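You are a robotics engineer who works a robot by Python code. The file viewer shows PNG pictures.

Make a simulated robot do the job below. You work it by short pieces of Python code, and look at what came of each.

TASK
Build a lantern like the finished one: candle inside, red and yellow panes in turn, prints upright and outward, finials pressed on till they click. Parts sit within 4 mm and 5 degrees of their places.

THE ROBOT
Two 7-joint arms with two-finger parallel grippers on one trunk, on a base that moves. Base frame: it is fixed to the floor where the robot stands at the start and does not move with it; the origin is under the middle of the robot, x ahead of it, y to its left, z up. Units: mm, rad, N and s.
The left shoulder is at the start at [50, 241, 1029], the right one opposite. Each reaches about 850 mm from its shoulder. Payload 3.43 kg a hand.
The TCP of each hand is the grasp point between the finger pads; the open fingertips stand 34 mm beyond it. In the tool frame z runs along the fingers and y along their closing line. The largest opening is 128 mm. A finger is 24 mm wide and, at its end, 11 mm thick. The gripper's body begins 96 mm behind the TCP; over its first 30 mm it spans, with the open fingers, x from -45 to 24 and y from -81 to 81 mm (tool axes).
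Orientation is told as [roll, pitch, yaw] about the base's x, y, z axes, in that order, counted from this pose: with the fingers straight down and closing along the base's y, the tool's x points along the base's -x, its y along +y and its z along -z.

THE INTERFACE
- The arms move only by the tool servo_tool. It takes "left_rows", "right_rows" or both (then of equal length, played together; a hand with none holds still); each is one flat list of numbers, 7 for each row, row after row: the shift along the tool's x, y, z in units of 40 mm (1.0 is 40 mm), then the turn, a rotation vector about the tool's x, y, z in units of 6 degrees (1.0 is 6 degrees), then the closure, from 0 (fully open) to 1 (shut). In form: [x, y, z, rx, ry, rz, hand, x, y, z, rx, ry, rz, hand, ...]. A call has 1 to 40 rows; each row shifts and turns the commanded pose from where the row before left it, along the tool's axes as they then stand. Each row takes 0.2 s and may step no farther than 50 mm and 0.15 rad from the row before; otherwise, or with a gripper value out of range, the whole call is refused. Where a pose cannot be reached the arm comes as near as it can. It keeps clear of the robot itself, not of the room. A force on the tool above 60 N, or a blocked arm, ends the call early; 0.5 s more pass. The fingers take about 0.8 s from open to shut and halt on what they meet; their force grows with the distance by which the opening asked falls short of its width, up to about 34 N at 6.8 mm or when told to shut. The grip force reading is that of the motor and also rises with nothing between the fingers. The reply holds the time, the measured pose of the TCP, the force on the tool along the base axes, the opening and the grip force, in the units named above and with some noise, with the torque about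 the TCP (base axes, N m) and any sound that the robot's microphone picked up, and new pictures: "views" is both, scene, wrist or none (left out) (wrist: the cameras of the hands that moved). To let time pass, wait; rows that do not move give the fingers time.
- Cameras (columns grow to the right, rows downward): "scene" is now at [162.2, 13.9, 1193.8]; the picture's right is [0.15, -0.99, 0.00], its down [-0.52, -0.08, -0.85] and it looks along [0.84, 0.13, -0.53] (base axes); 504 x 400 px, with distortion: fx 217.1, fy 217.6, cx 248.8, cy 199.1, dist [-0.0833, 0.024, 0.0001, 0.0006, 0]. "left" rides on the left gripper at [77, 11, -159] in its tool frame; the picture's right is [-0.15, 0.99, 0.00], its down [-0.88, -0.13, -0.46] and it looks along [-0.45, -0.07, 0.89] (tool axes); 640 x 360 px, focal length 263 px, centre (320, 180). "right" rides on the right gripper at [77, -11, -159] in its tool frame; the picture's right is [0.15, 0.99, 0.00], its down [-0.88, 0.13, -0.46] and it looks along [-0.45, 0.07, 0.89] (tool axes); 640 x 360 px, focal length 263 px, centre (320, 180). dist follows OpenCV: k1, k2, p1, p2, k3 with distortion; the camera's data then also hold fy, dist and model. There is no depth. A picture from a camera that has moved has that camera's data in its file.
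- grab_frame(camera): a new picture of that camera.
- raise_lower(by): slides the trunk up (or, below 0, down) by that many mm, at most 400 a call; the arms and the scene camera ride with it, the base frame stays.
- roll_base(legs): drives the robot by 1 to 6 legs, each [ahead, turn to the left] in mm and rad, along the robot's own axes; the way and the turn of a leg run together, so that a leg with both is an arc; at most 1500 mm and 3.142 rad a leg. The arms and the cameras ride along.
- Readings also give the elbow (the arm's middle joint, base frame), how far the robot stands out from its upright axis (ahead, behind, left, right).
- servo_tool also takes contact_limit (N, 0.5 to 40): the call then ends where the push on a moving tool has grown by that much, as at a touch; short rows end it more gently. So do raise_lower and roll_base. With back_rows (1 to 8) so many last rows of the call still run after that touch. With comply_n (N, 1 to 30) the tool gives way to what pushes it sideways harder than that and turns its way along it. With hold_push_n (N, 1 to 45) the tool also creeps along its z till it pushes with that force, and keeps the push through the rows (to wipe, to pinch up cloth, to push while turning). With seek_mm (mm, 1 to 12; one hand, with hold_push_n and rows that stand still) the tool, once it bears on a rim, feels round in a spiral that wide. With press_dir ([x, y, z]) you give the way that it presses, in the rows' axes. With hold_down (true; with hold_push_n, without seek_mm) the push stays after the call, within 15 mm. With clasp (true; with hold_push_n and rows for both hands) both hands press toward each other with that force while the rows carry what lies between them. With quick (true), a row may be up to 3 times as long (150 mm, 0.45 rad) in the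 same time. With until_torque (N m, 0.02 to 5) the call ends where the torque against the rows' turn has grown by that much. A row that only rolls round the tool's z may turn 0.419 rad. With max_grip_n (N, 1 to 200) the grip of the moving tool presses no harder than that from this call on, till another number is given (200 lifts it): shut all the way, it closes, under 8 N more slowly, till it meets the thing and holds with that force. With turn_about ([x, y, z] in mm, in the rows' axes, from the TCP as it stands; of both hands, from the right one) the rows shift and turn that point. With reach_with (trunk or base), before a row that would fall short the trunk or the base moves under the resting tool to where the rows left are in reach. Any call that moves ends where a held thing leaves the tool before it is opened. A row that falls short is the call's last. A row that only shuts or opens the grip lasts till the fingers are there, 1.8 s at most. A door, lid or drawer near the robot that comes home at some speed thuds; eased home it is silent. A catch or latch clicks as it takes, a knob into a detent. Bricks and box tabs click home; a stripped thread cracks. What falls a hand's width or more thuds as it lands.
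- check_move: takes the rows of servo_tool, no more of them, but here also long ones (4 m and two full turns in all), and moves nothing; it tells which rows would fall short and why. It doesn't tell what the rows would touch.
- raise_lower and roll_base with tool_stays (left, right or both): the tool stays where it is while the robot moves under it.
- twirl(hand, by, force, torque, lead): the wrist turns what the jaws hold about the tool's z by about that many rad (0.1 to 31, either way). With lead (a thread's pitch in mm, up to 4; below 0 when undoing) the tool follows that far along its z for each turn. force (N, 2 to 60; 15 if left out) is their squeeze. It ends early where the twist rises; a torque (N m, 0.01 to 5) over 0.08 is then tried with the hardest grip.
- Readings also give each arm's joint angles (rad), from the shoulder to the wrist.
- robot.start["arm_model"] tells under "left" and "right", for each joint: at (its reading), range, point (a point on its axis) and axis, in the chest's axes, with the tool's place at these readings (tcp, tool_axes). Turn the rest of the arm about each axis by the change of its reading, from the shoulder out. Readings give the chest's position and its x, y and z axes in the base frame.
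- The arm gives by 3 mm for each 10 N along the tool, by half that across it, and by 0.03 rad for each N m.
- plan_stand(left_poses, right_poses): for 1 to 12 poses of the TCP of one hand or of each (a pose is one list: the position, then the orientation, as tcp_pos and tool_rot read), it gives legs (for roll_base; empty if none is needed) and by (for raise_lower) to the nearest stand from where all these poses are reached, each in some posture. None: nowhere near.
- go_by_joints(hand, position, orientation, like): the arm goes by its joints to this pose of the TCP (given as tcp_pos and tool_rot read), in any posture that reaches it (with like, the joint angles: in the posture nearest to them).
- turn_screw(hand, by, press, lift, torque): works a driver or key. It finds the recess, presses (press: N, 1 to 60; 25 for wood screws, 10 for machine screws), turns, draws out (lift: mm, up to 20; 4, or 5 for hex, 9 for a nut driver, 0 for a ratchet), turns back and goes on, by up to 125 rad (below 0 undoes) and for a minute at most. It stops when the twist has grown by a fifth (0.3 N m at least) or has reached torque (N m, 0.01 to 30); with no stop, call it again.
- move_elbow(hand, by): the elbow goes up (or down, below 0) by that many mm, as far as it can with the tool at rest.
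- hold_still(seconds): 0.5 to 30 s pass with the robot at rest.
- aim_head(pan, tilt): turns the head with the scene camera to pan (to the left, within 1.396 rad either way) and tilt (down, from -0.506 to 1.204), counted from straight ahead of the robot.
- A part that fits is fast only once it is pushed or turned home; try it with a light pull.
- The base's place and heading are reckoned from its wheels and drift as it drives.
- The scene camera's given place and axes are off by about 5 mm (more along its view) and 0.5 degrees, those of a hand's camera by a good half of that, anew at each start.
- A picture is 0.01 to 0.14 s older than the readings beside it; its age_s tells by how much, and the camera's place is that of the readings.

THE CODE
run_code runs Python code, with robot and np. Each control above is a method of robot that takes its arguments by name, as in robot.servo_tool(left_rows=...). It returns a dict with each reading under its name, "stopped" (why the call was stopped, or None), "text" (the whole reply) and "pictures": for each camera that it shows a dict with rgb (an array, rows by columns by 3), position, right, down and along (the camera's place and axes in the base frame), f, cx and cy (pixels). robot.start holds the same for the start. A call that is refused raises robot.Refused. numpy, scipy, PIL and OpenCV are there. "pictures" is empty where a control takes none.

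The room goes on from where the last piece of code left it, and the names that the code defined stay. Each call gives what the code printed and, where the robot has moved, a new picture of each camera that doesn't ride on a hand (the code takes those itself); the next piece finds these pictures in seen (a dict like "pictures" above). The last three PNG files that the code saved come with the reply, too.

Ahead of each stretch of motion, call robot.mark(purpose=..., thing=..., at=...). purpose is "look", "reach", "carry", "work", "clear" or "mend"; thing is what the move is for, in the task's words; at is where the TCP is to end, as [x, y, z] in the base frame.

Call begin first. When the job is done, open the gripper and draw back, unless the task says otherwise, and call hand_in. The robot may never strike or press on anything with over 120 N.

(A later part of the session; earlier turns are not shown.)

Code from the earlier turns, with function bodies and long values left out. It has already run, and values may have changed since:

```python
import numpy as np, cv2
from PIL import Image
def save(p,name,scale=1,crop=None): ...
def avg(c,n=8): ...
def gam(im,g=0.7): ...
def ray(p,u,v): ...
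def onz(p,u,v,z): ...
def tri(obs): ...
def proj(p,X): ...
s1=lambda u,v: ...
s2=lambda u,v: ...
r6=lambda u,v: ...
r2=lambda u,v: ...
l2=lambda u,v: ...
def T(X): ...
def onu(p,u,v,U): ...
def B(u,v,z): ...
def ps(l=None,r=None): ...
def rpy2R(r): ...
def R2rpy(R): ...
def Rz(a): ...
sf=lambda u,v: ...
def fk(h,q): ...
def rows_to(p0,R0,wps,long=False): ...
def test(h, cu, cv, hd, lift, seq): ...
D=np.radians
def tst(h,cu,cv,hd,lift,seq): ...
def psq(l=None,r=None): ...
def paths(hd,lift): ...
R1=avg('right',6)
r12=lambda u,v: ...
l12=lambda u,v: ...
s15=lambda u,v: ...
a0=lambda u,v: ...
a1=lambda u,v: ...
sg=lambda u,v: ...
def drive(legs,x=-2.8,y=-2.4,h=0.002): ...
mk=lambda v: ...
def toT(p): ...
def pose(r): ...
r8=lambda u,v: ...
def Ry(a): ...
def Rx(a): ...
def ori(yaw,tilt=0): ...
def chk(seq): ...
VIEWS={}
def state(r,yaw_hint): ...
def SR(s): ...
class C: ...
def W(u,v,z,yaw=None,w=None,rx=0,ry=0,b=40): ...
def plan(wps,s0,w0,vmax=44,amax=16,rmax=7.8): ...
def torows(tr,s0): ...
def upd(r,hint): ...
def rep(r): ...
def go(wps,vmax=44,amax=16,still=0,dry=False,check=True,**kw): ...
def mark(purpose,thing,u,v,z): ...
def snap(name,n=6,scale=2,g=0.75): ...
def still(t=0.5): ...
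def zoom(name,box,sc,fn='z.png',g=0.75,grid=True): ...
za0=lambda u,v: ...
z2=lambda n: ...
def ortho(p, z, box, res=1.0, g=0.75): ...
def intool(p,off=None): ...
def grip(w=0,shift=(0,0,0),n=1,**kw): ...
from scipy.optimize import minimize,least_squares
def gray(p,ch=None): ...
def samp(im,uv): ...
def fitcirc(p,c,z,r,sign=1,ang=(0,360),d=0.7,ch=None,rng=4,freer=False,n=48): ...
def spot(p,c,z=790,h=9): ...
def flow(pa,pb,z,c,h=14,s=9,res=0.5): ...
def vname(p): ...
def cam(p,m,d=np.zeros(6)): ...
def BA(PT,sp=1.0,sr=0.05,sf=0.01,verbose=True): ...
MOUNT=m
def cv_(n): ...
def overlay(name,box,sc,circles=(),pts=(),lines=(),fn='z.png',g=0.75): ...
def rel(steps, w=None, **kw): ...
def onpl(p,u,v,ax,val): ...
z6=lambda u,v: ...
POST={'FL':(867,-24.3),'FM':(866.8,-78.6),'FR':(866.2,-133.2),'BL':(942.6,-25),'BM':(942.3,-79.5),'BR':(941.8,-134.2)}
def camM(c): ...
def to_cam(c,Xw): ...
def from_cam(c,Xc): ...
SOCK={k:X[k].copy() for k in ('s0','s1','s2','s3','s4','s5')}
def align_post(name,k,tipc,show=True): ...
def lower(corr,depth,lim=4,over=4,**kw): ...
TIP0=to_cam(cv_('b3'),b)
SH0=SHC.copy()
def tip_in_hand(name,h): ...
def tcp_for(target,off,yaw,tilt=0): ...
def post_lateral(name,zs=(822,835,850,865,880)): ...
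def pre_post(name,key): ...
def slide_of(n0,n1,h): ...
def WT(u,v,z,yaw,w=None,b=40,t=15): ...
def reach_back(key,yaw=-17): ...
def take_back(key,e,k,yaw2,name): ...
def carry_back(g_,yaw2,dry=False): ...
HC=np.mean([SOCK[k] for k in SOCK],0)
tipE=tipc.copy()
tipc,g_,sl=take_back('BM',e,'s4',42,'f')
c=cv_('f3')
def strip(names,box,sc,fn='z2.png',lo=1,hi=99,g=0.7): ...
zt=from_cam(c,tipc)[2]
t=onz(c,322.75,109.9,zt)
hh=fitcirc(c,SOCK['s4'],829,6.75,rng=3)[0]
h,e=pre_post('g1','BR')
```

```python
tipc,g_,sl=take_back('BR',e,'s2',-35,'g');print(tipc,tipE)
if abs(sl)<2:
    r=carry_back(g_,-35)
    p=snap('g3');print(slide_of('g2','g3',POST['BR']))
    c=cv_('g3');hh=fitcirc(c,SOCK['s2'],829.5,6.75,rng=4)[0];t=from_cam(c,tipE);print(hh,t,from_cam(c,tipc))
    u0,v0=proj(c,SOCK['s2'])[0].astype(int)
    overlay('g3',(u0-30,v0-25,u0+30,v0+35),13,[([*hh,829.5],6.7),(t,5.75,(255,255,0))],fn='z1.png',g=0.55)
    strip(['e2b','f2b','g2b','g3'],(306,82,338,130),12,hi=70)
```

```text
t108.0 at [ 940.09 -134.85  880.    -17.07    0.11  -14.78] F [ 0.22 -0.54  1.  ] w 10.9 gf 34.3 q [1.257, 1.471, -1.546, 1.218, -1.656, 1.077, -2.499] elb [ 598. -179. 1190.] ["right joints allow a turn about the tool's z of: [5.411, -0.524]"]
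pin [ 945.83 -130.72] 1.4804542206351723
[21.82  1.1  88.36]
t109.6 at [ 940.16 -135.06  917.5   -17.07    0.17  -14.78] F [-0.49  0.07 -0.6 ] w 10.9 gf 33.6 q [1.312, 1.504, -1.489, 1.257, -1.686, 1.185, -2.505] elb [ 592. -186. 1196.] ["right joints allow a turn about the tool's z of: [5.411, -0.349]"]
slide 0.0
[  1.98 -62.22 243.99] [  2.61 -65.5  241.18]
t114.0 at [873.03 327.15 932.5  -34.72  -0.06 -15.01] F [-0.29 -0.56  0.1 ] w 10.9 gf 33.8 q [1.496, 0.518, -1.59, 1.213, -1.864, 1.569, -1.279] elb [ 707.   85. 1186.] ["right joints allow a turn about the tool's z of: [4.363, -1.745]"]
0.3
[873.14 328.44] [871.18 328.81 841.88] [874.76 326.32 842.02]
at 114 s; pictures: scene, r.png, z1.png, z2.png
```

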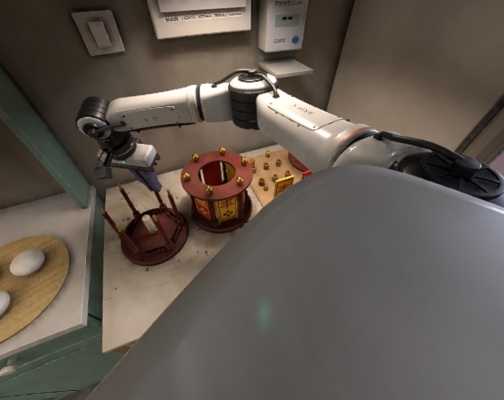

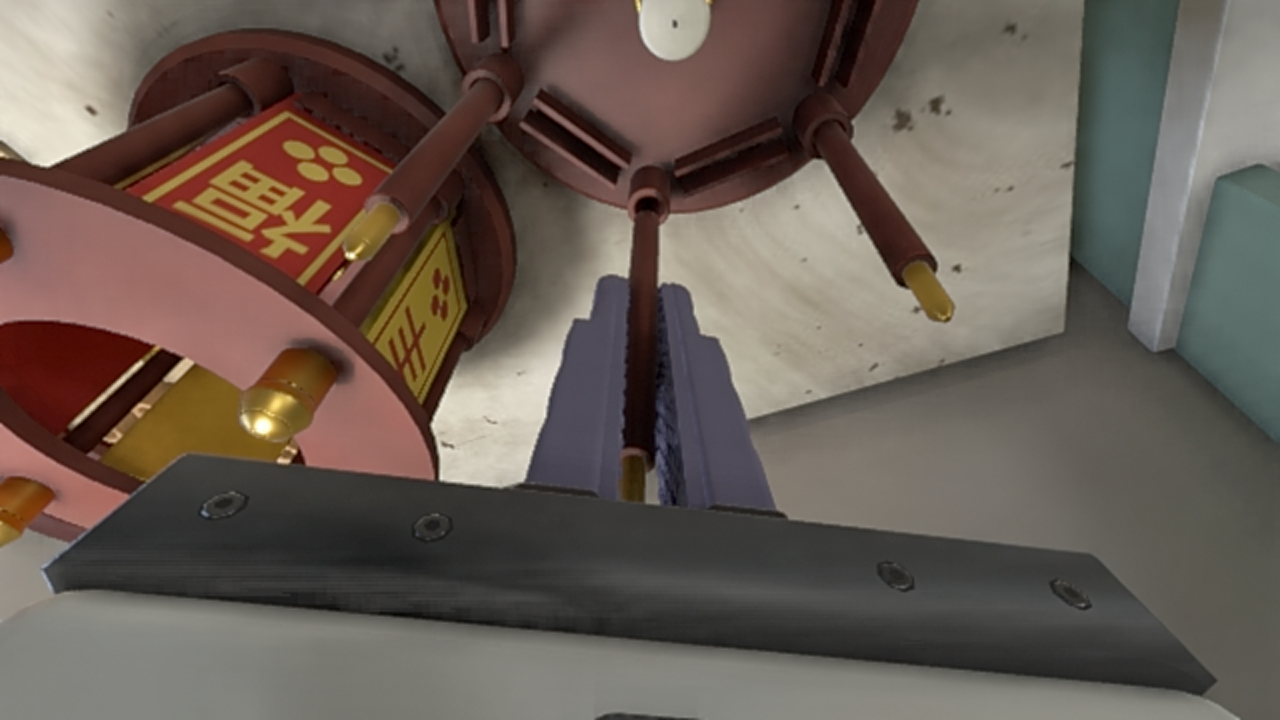

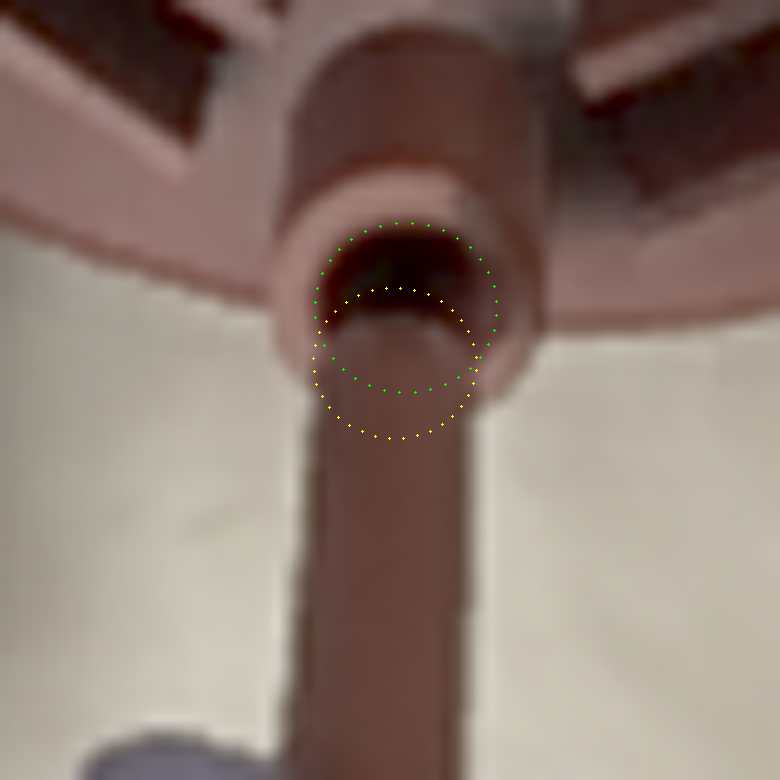

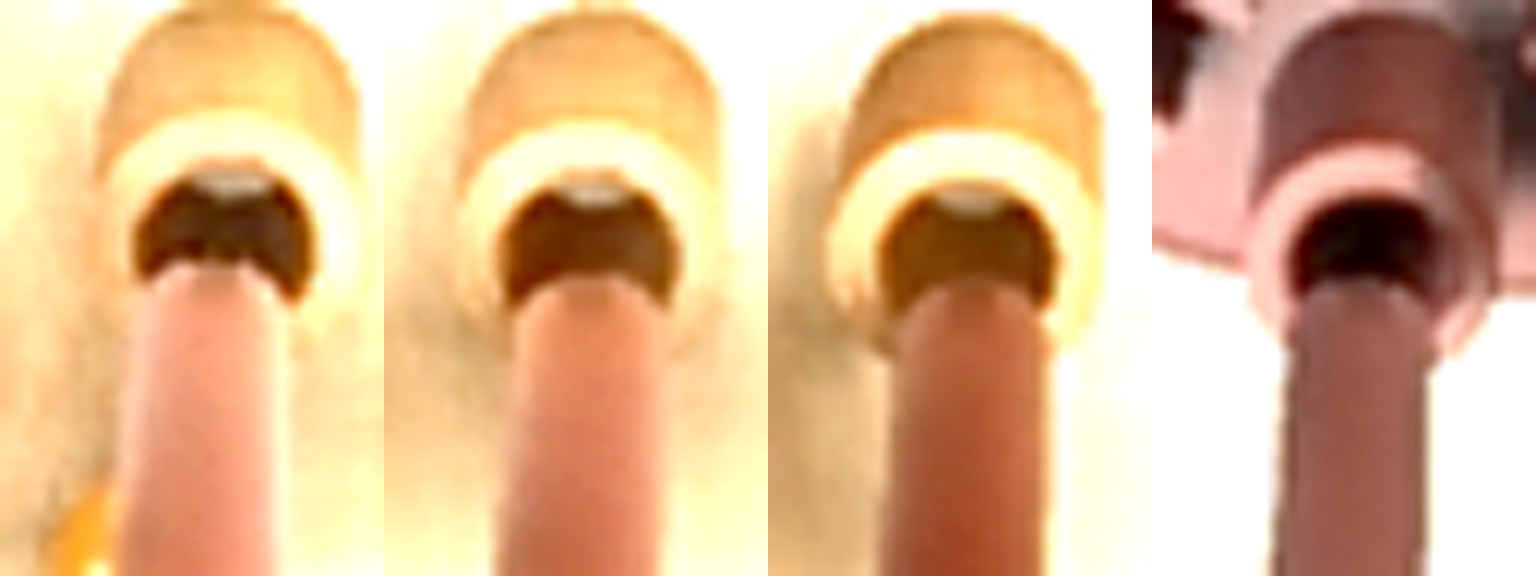

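```python
mark('carry','post',874.5,327.2,888)
r=lower((1.2,0.3),44)
p=snap('g4')
```

```text
t117.0 at [874.89 328.09 887.9  -34.72   0.06 -15.13] F [0.82 0.08 0.5 ] w 10.9 gf 34.0 q [1.426, 0.501, -1.616, 1.169, -1.901, 1.487, -1.276] elb [ 711.   88. 1164.] ["right joints allow a turn about the tool's z of: [4.712, -1.745]", "stopped in row 13 (right hand): the force on the tool changed by as much as was asked; the commanded pose now lies on the row's line, as far along as the tool got"]
went down 44.6 of 44
at 117 s; pictures: scene, r.png
```

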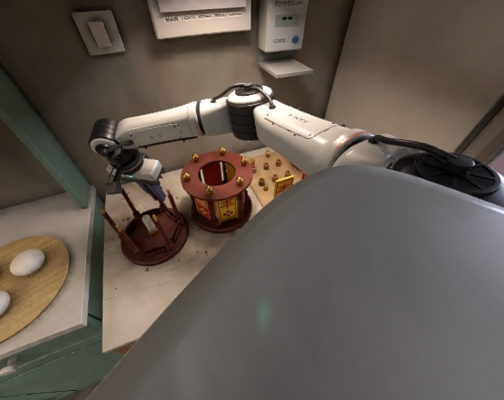

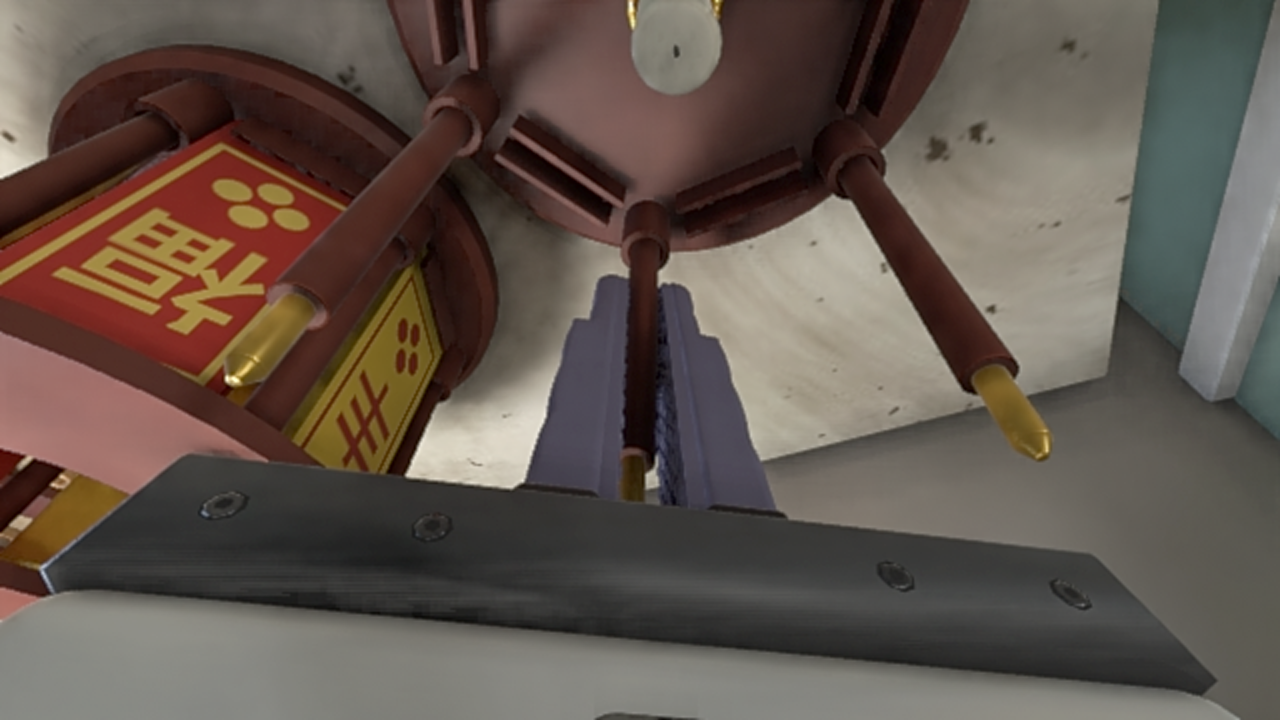

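```python
def ortho_f(p,O,ex,ey,xr,yr,res,g=0.6):
    xs=np.arange(xr[0],xr[1],res);ys=np.arange(yr[1],yr[0],-res);Xg,Yg=np.meshgrid(xs,ys)
    P_=np.array(O)+Xg.reshape(-1,1)*ex+Yg.reshape(-1,1)*ey
    uv=proj(p,P_).astype(np.float32)
    return cv2.remap(gam(p['rgb'],g),uv[:,0].reshape(Xg.shape),uv[:,1].reshape(Xg.shape),cv2.INTER_CUBIC)
def hexfix(name,keys):
    # refine the view by the sockets it shows: shift in u,v,z
    c=cv_(name);F=np.array([fitcirc(c,SOCK[k],829.8,6.75,rng=4)[0] for k in keys]);M=np.array([HX[k] for k in keys])
    sc=np.sqrt(((M-M.mean(0))**2).sum()/((F-F.mean(0))**2).sum());cp=c['position']
    F2=cp[:2]+(F-cp[:2])*sc;q=dict(c);q['position']=cp+np.r_[M.mean(0)-F2.mean(0),(sc-1)*(cp[2]-829.8)]
    return q
HA={'s0':-152.4,'s1':-92.4,'s2':-32.4,'s3':27.6,'s4':87.6,'s5':147.6}
HX={k:HC[:2]+85.2*np.array([np.cos(D(a)),np.sin(D(a))]) for k,a in HA.items()}
V6=hexfix('a6',['s0','s1','s4','s5']);Vb=hexfix('b4',['s0','s2','s3']);Ve=hexfix('e4',['s2','s4'])
print(V6['position']-cv_('a6')['position'],Vb['position']-cv_('b4')['position'],Ve['position']-cv_('e4')['position'])
def slot(a):
    n=np.array([np.cos(D(a)),np.sin(D(a)),0]);return np.r_[HC[:2],0]+73.8*n,np.array([n[1],-n[0],0]),n
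rowsI=[]
for V,a in [(V6,177.6),(V6,-122.4),(V6,117.6),(Vb,-122.4),(Vb,-62.4),(Ve,-2.4),(Ve,57.6)]:
    O,ex,ey=slot(a);r_=[]
    for z in (811,815):
        im=np.ascontiguousarray(ortho_f(V,O+[0,0,z],ex,ey,(-55,55),(-13,13),0.16))
        for y in(-5,0,5): im[int((13-y)/.16),::6]=(0,255,0)
        for x in(-25,25): im[::6,int((55+x)/.16)]=(0,255,0)
        r_.append(im)
    rowsI.append(np.hstack(r_))
Image.fromarray(np.vstack(rowsI)).save('z1.png')
zp3=zoom('a3',(180,30,500,110),5,'z2.png');zp2=zoom('a2',(90,35,400,100),5,'z3.png')
```

```text
[ 0.07 -0.61  0.4 ] [-1.63  0.12  0.01] [2.04 1.14 0.56]
z2.png box (180, 30, 500, 110) scale 5
z3.png box (90, 35, 400, 100) scale 5
at 117 s; pictures: z1.png, z2.png, z3.png
```

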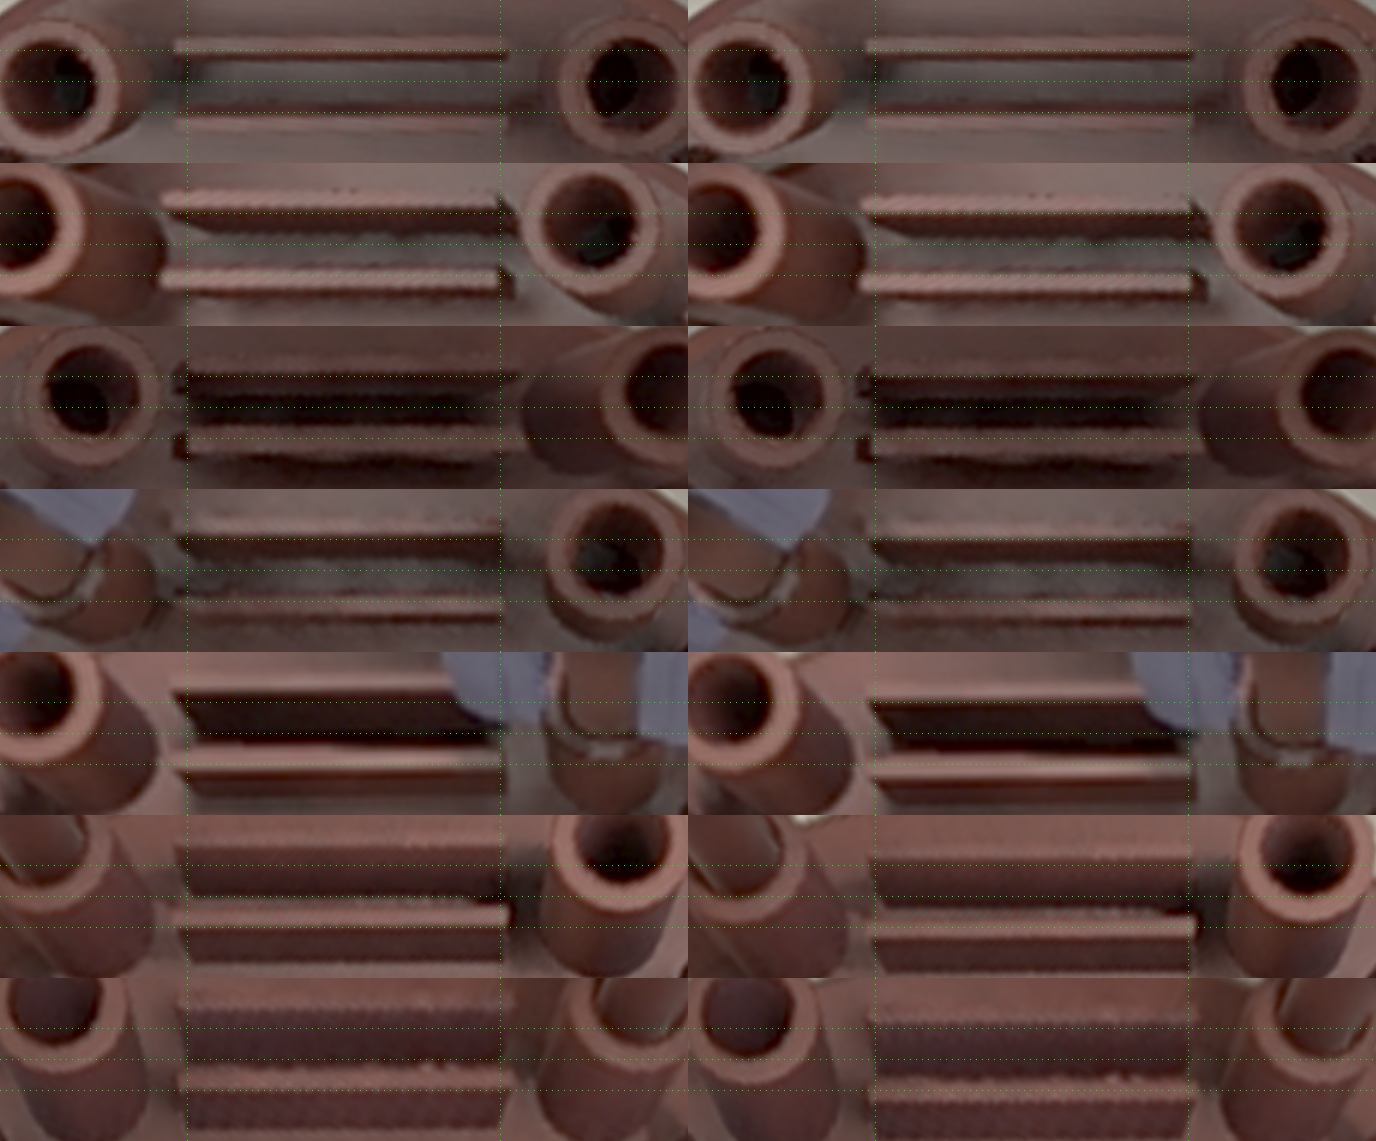

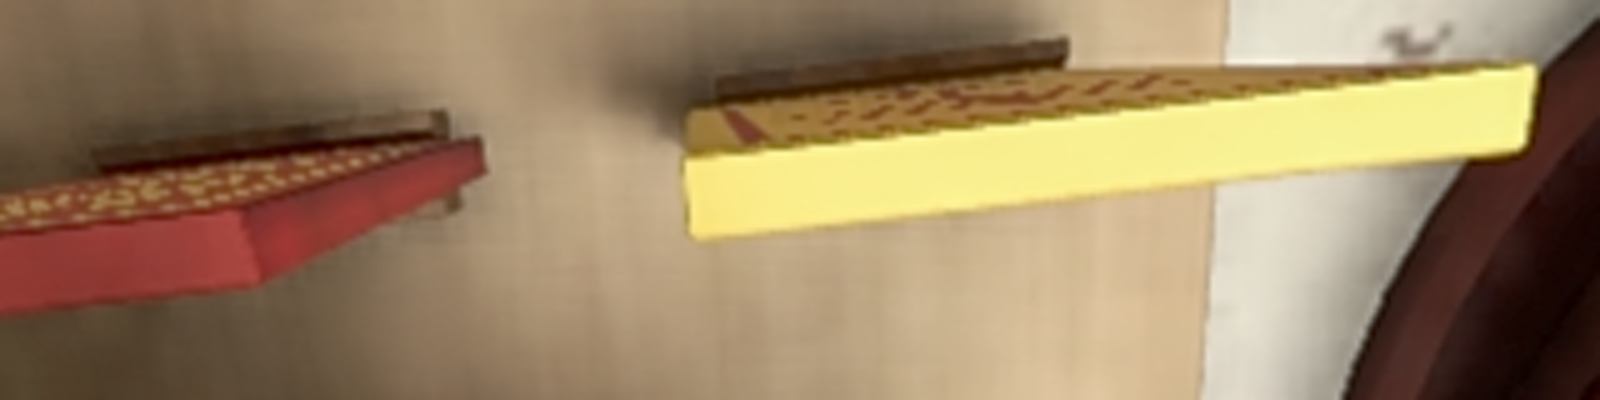

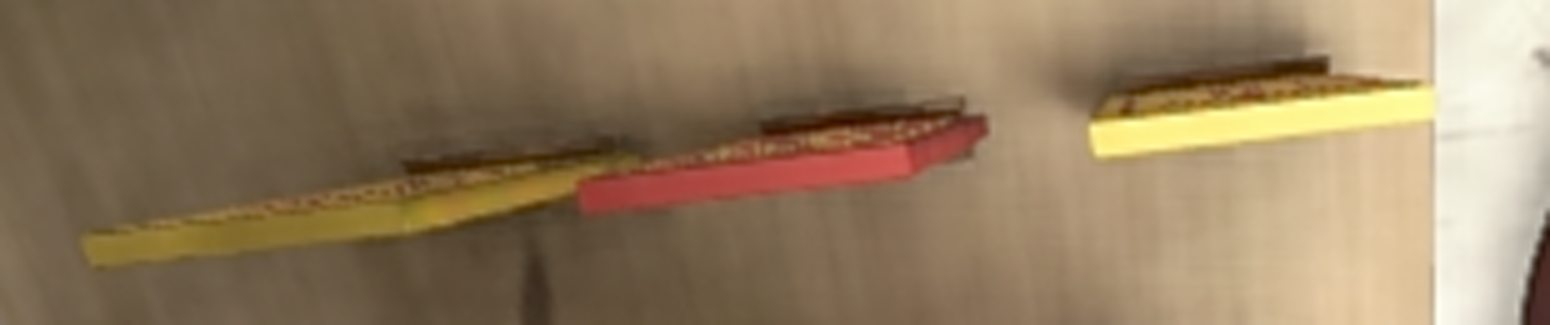

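```python
cc=lambda o:(cam(o[0],MOUNT),)+tuple(o[1:])
for n,a,b_ in [('BL front r',(685,158),(1089,123)),('BL back r',(692,240),(1095,158)),('BL front l',(1537,65),(1437,84)),('BL back l',(1528,151),(1433,119)),('BM front l',(240,210),(905,143)),('BM back l',(260,286),(912,175)),('BM foot front l',(481,139),(987,116))]:
    print(n,*tri([cc(zp3(*a)),cc(zp2(*b_))]))
c2=cv_('a2')
for z in (905,908):
  for n,a in [('BM r',(583,196)),('BM l',(908,159)),('BR r',(88,250)),('BR l',(408,214)),('BL r',(1092,140)),('BL l',(1435,101))]: print(z,n,onz(c2,*zp2(*a)[1:],z))
R1c=toT(R1);R1c['s']=np.r_[T([493.7,-122.2,1176.2]),-8.4,0,0];c1=cam(R1c,MOUNT)
zr=zoom(R1c,(260,130,430,260),7,'z1.png')
```

```text
BL front r [743.85 -68.27 925.43] [0.4, 0.4]
BL back r [750.98 -68.68 907.23] [0.3, 0.3]
BL front l [744.86  -6.14 919.38] [0.2, 0.2]
BL back l [750.29  -7.45 922.22] [0.2, 0.2]
BM front l [ 743.93 -102.71  916.93] [0.2, 0.2]
BM back l [ 749.42 -102.4   917.62] [0.2, 0.2]
BM foot front l [744.16 -99.72 806.26] [0.6, 0.6]
905 BM r [ 747.01 -168.95  905.  ]
905 BM l [ 747.48 -104.77  905.  ]
905 BR r [ 745.84 -269.38  905.  ]
905 BR l [ 746.4  -203.99  905.  ]
905 BL r [748.09 -69.13 905.  ]
905 BL l [748.58  -3.78 905.  ]
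908 BM r [ 746.86 -167.72  908.  ]
908 BM l [ 747.33 -104.25  908.  ]
908 BR r [ 745.7  -267.06  908.  ]
908 BR l [ 746.26 -202.38  908.  ]
908 BL r [747.93 -69.   908.  ]
908 BL l [748.41  -4.36 908.  ]
z1.png box (260, 130, 430, 260) scale 7
at 117 s; pictures: z1.png
```

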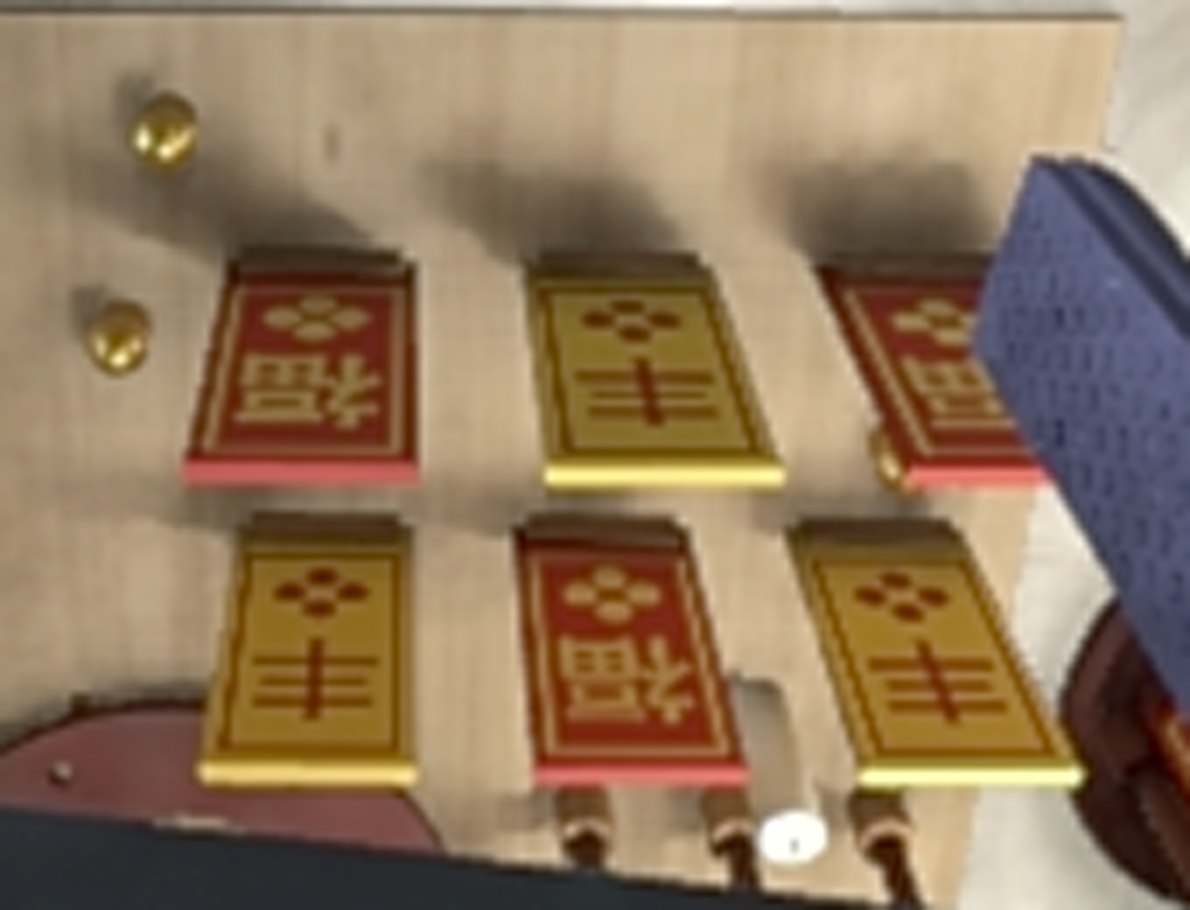

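```python
PANE={'BL':(747.8,-37.5),'BM':(747,-132.5),'BR':(746.2,-227.5),'FL':(647.8,-36.7),'FM':(647,-131.7),'FR':(646.2,-226.7)}
for V in (V6,Vb,Ve): print(fitcirc(V,HC,798,103,sign=1,rng=1,freer=True,ch=[0,.5,.5],n=120))
mark('clear','post',875,328,1030)
r=grip(24,n=1)
s=C.s.copy();u,v=PANE['BL']
mark('reach','yellow pane',u,v,885)
r=go([W(s[0],s[1],1032,s[3],w=26,ry=s[5],b=25),W(u,v,1030,-90.5,w=28,b=55),W(u,v,885,-90.5)],still=1)
p=snap('h1');zh=zoom('h1',(270,70,370,260),6,'z2.png')
```

```text
(array([802.71, 372.96, 102.94]), np.float64(2.410767439033908))
(array([803.26, 372.69, 102.96]), np.float64(1.5123357142412568))
(array([803.04, 372.79, 102.91]), np.float64(1.240222799902258))
t117.8 at [874.1  328.21 887.6  -34.72  -0.06 -15.13] F [-0.33 -0.15 -0.7 ] w 24.7 gf 0.2 q [1.426, 0.501, -1.616, 1.175, -1.901, 1.489, -1.272] elb [ 703.   91. 1163.] ["right joints allow a turn about the tool's z of: [4.712, -1.745]"]
t121.6 at [748.1  -36.67 885.7  -90.7    0.23  -0.06] F [ 0.18 -0.13 -0.5 ] w 27.7 gf 0.0 q [1.36, 1.756, -1.663, 1.981, -1.66, 1.279, -0.775] elb [ 528. -227. 1207.] ["right joints allow a turn about the tool's z of: [3.665, -2.094]"]
z2.png box (270, 70, 370, 260) scale 6
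at 122 s; pictures: scene, r.png, z2.png
```

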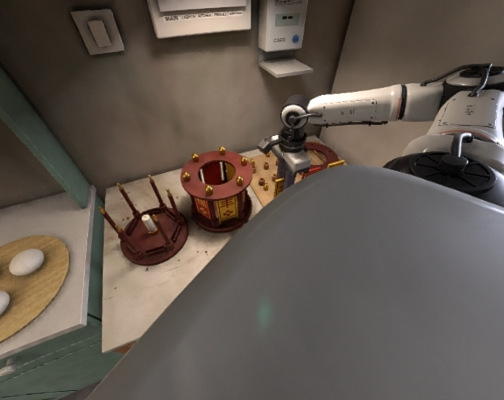

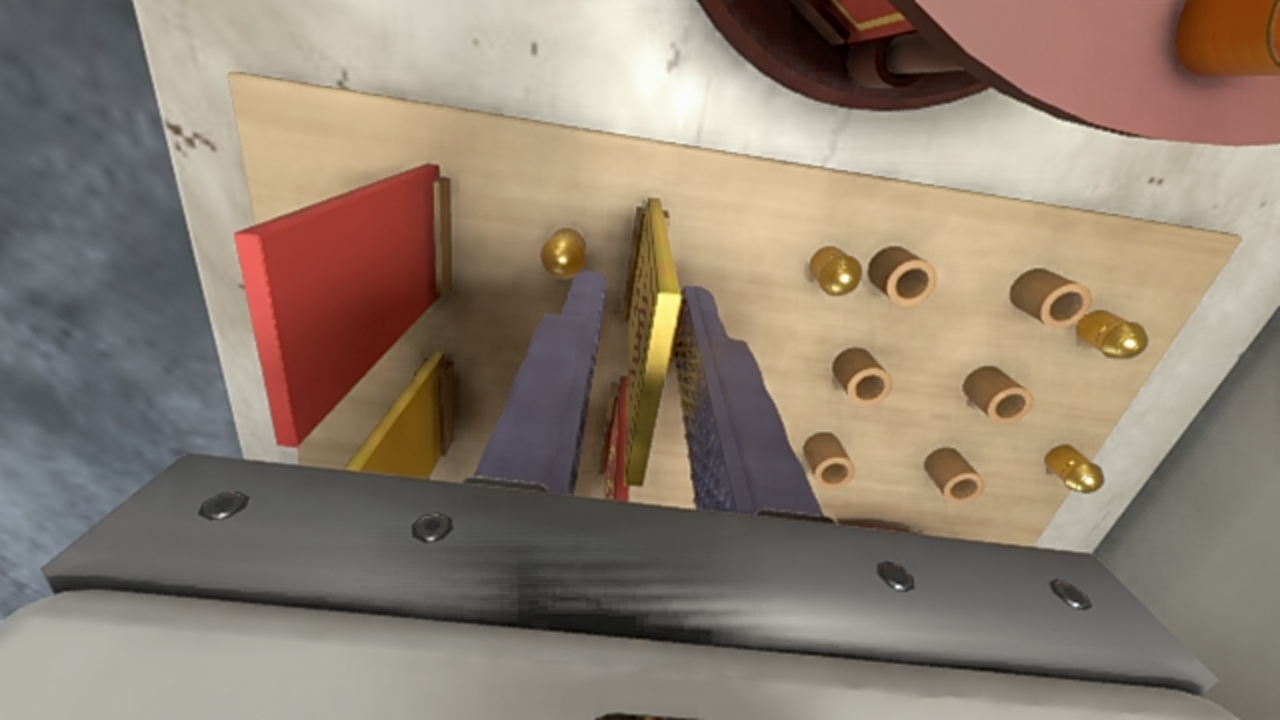

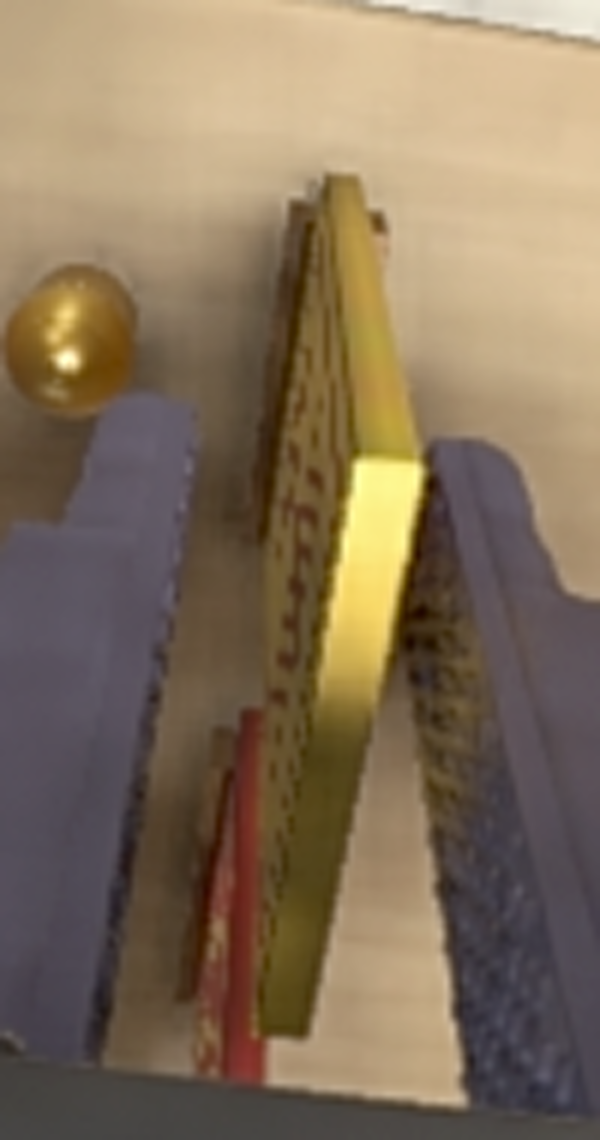

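```python
def midplane(c):
    R=SR(c['s']);t,s=from_cam(c,TIP0),from_cam(c,SH0)
    n=np.cross(s-t,R[:,0]);n/=np.linalg.norm(n)*np.sign(n@R[:,1]);return t,n
c=cv_('h1');t,n=midplane(c);print(n,SR(c['s'])[:,1])
for z in (914,917,920):
    P_=[onz(c,*zh(*a)[1:],z) for a in [(355,457),(422,460),(257,1037),(305,1038)]]
    print(z,[q[:2] for q in P_],[round((q-t)@n,2) for q in P_])
P_=[onz(c,*zh(*a)[1:],789) for a in [(326,175),(358,176)]];print(P_,[round((q-t)@n,2) for q in P_])
for nm,a,z in [('FL top near',(247,234),917),('FL top far',(288,443),917),('FL foot near',(433,165),789),('FM foot',(439,353),789)]: print(nm,onz(c,*z2('h1')(*a)[1:],z))
```

```text
[ 1.   -0.01  0.  ] [ 1.   -0.01  0.  ]
914 [array([745.98,  -9.43]), array([751.75,  -8.92]), array([745.65, -74.25]), array([750.66, -73.73])] [np.float64(0.3), np.float64(6.07), np.float64(0.76), np.float64(5.76)]
917 [array([745.7 ,  -8.37]), array([751.33,  -7.87]), array([745.37, -71.67]), array([750.26, -71.16])] [np.float64(0.01), np.float64(5.64), np.float64(0.46), np.float64(5.35)]
920 [array([745.41,  -7.3 ]), array([750.91,  -6.82]), array([745.09, -69.1 ]), array([749.87, -68.6 ])] [np.float64(-0.27), np.float64(5.22), np.float64(0.16), np.float64(4.93)]
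[array([746.26,  -8.45, 789.  ]), array([751.23,  -7.92, 789.  ])] [np.float64(0.05), np.float64(5.02)]
FL top near [646.61  -7.15 917.  ]
FL top far [646.12 -68.69 917.  ]
FL foot near [647.29  -7.41 789.  ]
FM foot [ 646.55 -103.83  789.  ]
at 122 s; pictures: none, as the robot has not moved
```

```python
mark('reach','yellow pane',750.8,-36.7,885)
r=grip(0,shift=2.7*n,n=2)
p=snap('h2',scale=0)
mark('carry','yellow pane',729.4,375.8,930)
r=rel([(0,0,2),(0,0,5),(0,0,8),(0,0,10),(0,0,8)])
p=snap('h2b');strip(['h1','h2','h2b'],(300,85,350,255),6)
```

```text
t122.3 at [748.83 -37.89 884.5  -90.7    0.23  -0.06] F [ 1.27 -0.29  0.7 ] w 5.1 gf 33.6 q [1.36, 1.751, -1.662, 1.972, -1.658, 1.281, -0.778] elb [ 529. -222. 1210.] ["right joints allow a turn about the tool's z of: [3.665, -2.094]"]
t123.8 at [749.81 -36.72 918.   -90.7    0.23   0.06] F [ 0.21 -0.64 -0.1 ] w 5.1 gf 34.1 q [1.389, 1.777, -1.58, 1.995, -1.618, 1.382, -0.787] elb [ 523. -229. 1210.] ["right joints allow a turn about the tool's z of: [3.665, -2.094]"]
at 124 s; pictures: scene, r.png, z2.png
```

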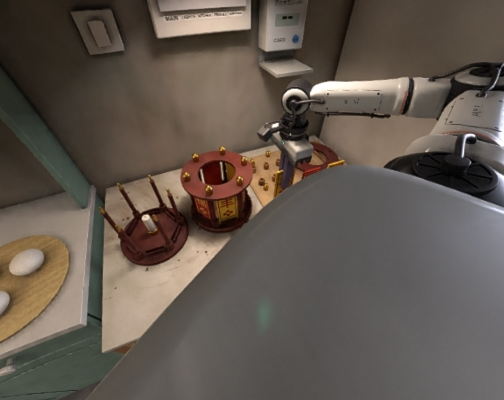

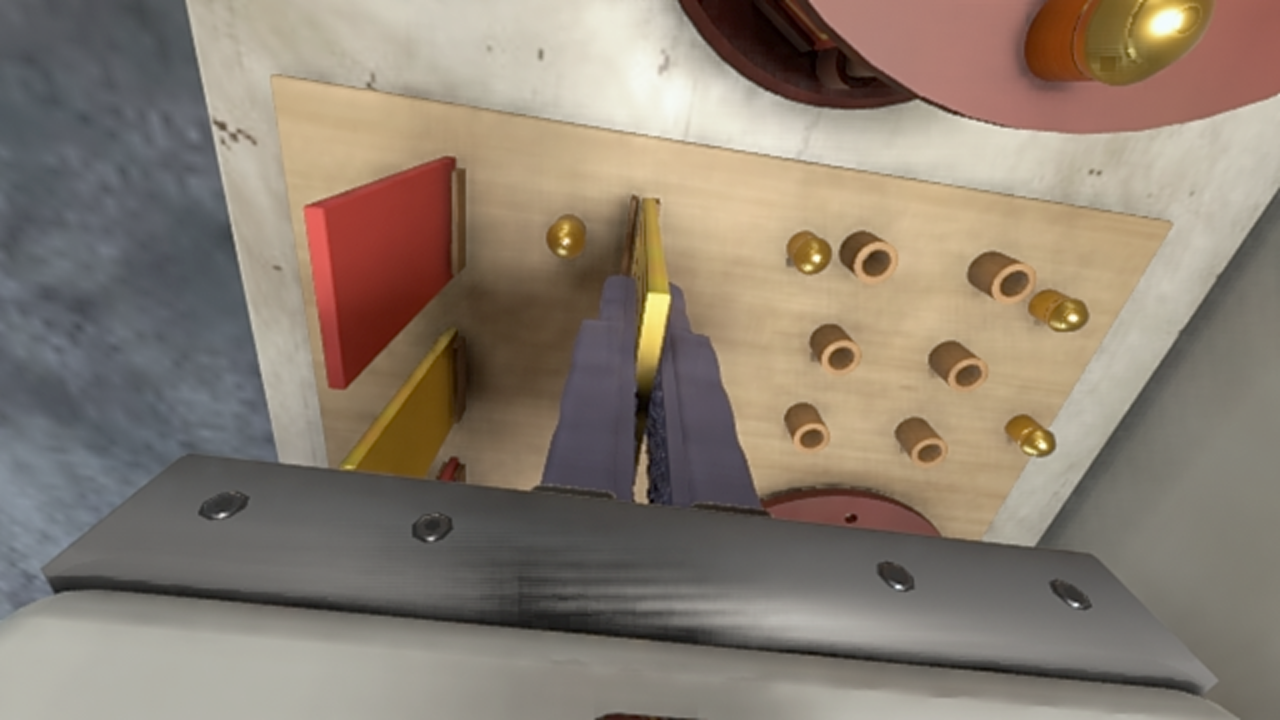

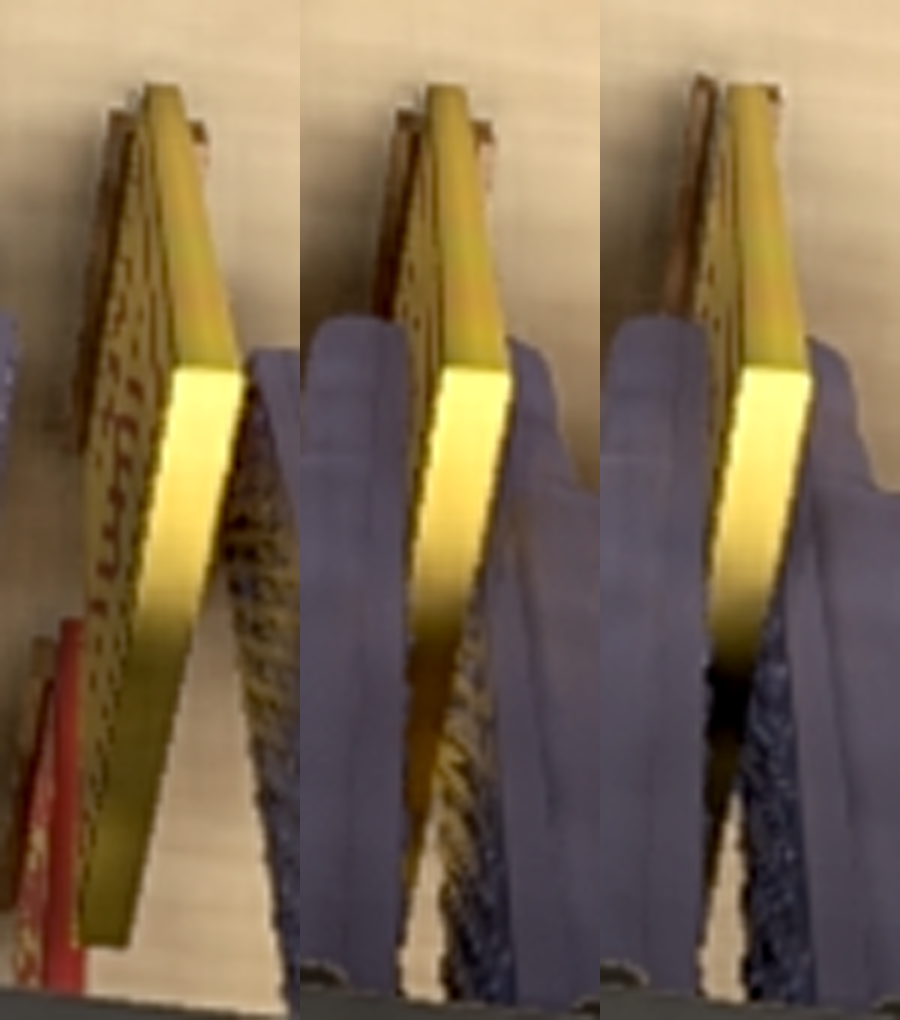

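```python
PW=62.2
def pane_model(name,bot,top):
    c=cv_(name);nb=onz(c,*bot,789);nt=onz(c,*top,918);t,n=midplane(c);x=SR(c['s'])[:,0];x=x-n*(x@n)
    x[2]=0;x/=np.linalg.norm(x)
    print('near bottom',nb,'near top',nt,'lateral',round((nb-t)@n,2),round((nt-t)@n,2))
    cb=nb-x*PW/2
    return dict(nb=to_cam(c,nb),nt=to_cam(c,nt),cb=to_cam(c,cb),fb=to_cam(c,nb-x*PW),off=SR(c['s']).T@(cb-c['s'][:3]))
PM=pane_model('h2',(323.75,98.9),(329.1,146.2));print(PM['off'])
def plate_fix(name,arcs,zfree=False,rng=4):
    c=cv_(name);im=np.sqrt(gray(c,[0,.5,.5])+2)
    a=D(np.concatenate([np.arange(a0_,a1_,2.) for a0_,a1_ in arcs]));e=np.stack([np.cos(a),np.sin(a),0*a],1)
    def sc(x):
        c3=np.array([803.05+x[0],372.8+x[1],798+(x[2] if zfree else 0)])
        return -np.mean(samp(im,proj(c,c3+103.8*e))-samp(im,proj(c,c3+102.1*e)))
    x0=np.array(min(([i,j,0] for i in range(-rng,rng+1) for j in range(-rng,rng+1)),key=sc),float)[:3 if zfree else 2]
    o=minimize(sc,x0,method='Nelder-Mead',options=dict(initial_simplex=np.vstack([x0,x0+.5*np.eye(len(x0))]),xatol=.01,fatol=1e-4))
    print('plate seen off by',o.x,round(-o.fun,2));return np.r_[o.x,0][:3]
def show_slot(name,a,dl,PM,box=(200,20,440,220),sc=5):
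    c=cv_(name);O,ex,ey=slot(a);O=O+dl;zz=np.array([0,0,1.])
    circ=[(np.array([803.05,372.8,798])+dl,103)]+[(np.r_[HX[k],829.8]+dl,9.8) for k in HX]+[(np.r_[HX[k],937]+dl,5.8,(0,255,255)) for k in HX]
    ln=[(O+817*zz+sg*6*ey-26.5*ex,O+817*zz+sg*6*ey+26.5*ex) for sg in(1,-1)]
    ln+=[(from_cam(c,PM['nb']),from_cam(c,PM['nt']),(255,0,255))]
    overlay(name,box,sc,circ,lines=ln,fn='z1.png',g=.6)
    cb=from_cam(c,PM['cb']);dv=from_cam(c,PM['nb'])-from_cam(c,PM['fb']);dv/=np.linalg.norm(dv)
    ya=np.degrees(np.arcsin(np.cross(dv*np.sign(dv@ex),ex)[2]))
    print('foot',cb,'corr',(O-cb)[:2],'along',round((O-cb)@ex,2),'across',round((O-cb)@ey,2),'dyaw',round(ya,2),'level',round(np.degrees(dv[2]),2))
    return (O-cb)[:2],ya,cb[2]
O,ex,ey=slot(177.6);yaw2=-90.7+(177.6-179.4)
g_=tcp_for(O+[0,0,972],PM['off'],yaw2);s=C.s.copy()
r=go([W(s[0],s[1],1090,s[3],b=90),W(g_[0],g_[1]-30,1090,yaw2,b=40),W(*g_,yaw2)],still=1)
p=snap('h3')
```

```text
near bottom [748.93  -7.94 789.  ] near top [748.62  -7.8  918.  ] lateral -0.05 0.23
[-1.06 -0.65 95.5 ]
t127.3 at [ 729.16  376.86 1067.7   -92.3     0.11   -0.17] F [-0.55 -0.32 -0.2 ] w 5.1 gf 34.4 q [1.712, 0.524, -1.466, 1.522, -1.456, 1.752, 0.03] elb [ 706.   83. 1247.] ["right joints allow a turn about the tool's z of: [2.967, -2.967]"]
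at 127 s; pictures: scene, r.png
```

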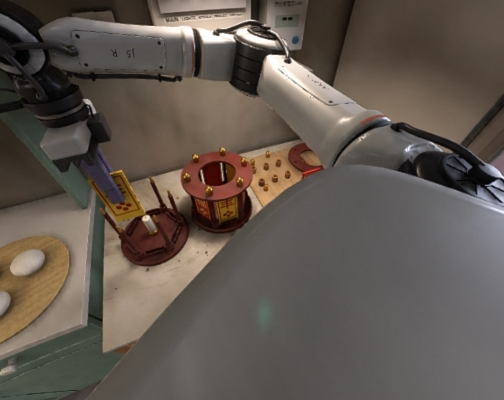

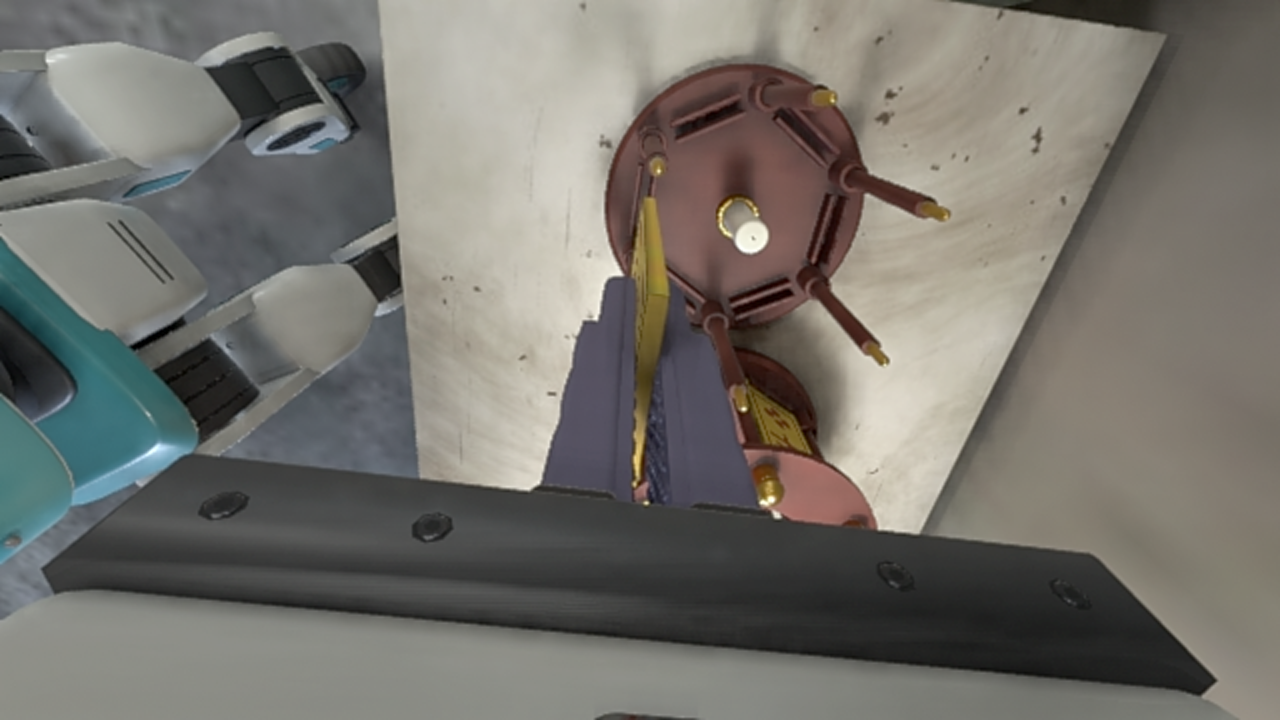

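```python
dl=plate_fix('h3',[(-40,200)],zfree=True)
corr,ya,zb_=show_slot('h3',177.6,dl,PM,box=(290,20,490,220))
```

```text
plate seen off by [2.32 0.62 1.05] 2.49
foot [727.98 375.77 970.89] corr [3.72 0.64] along 0.79 across -3.69 dyaw 0.02 level -0.08
at 127 s; pictures: z1.png
```

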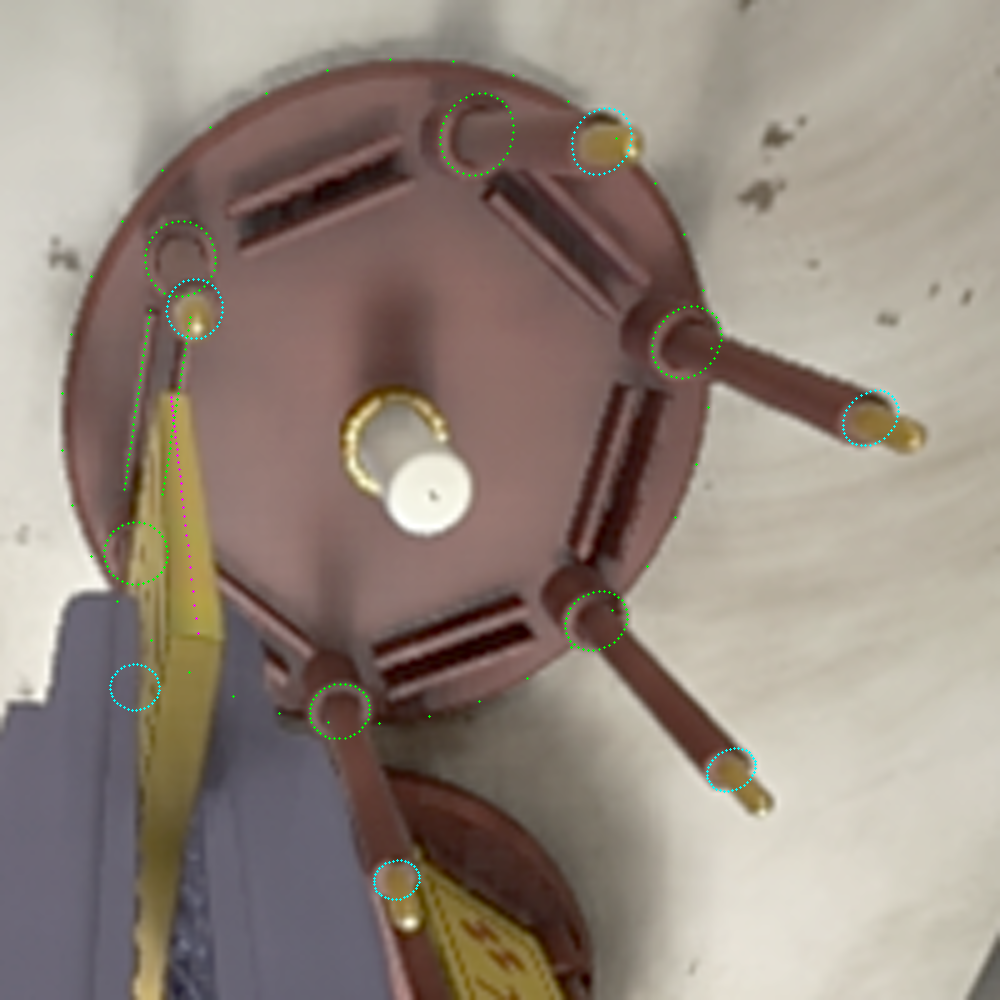

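```python
def sink(corr,ya,dz):
    st_=[(corr[0]*.7,corr[1]*.7,-3,ya*.7),(corr[0]*.3,corr[1]*.3,-10,ya*.3)]
    rest=dz-13-18;n=int(np.ceil(rest/26));st_+=[(0,0,-rest/n)]*n+[(0,0,-13),(0,0,-5),(0,0,0)]
    return rel(st_)
mark('carry','yellow pane',733,377.5,894)
r=sink(corr,ya,zb_-dl[2]-836)
p=snap('h4')
```

```text
t129.3 at [733.56 377.22 933.4  -92.3    0.    -0.17] F [ 0.57  0.42 -0.2 ] w 5.1 gf 33.9 q [1.491, 0.541, -1.573, 1.548, -1.641, 1.529, 0.024] elb [ 709.   81. 1185.] ["right joints allow a turn about the tool's z of: [2.967, -2.967]"]
at 129 s; pictures: scene, r.png
```

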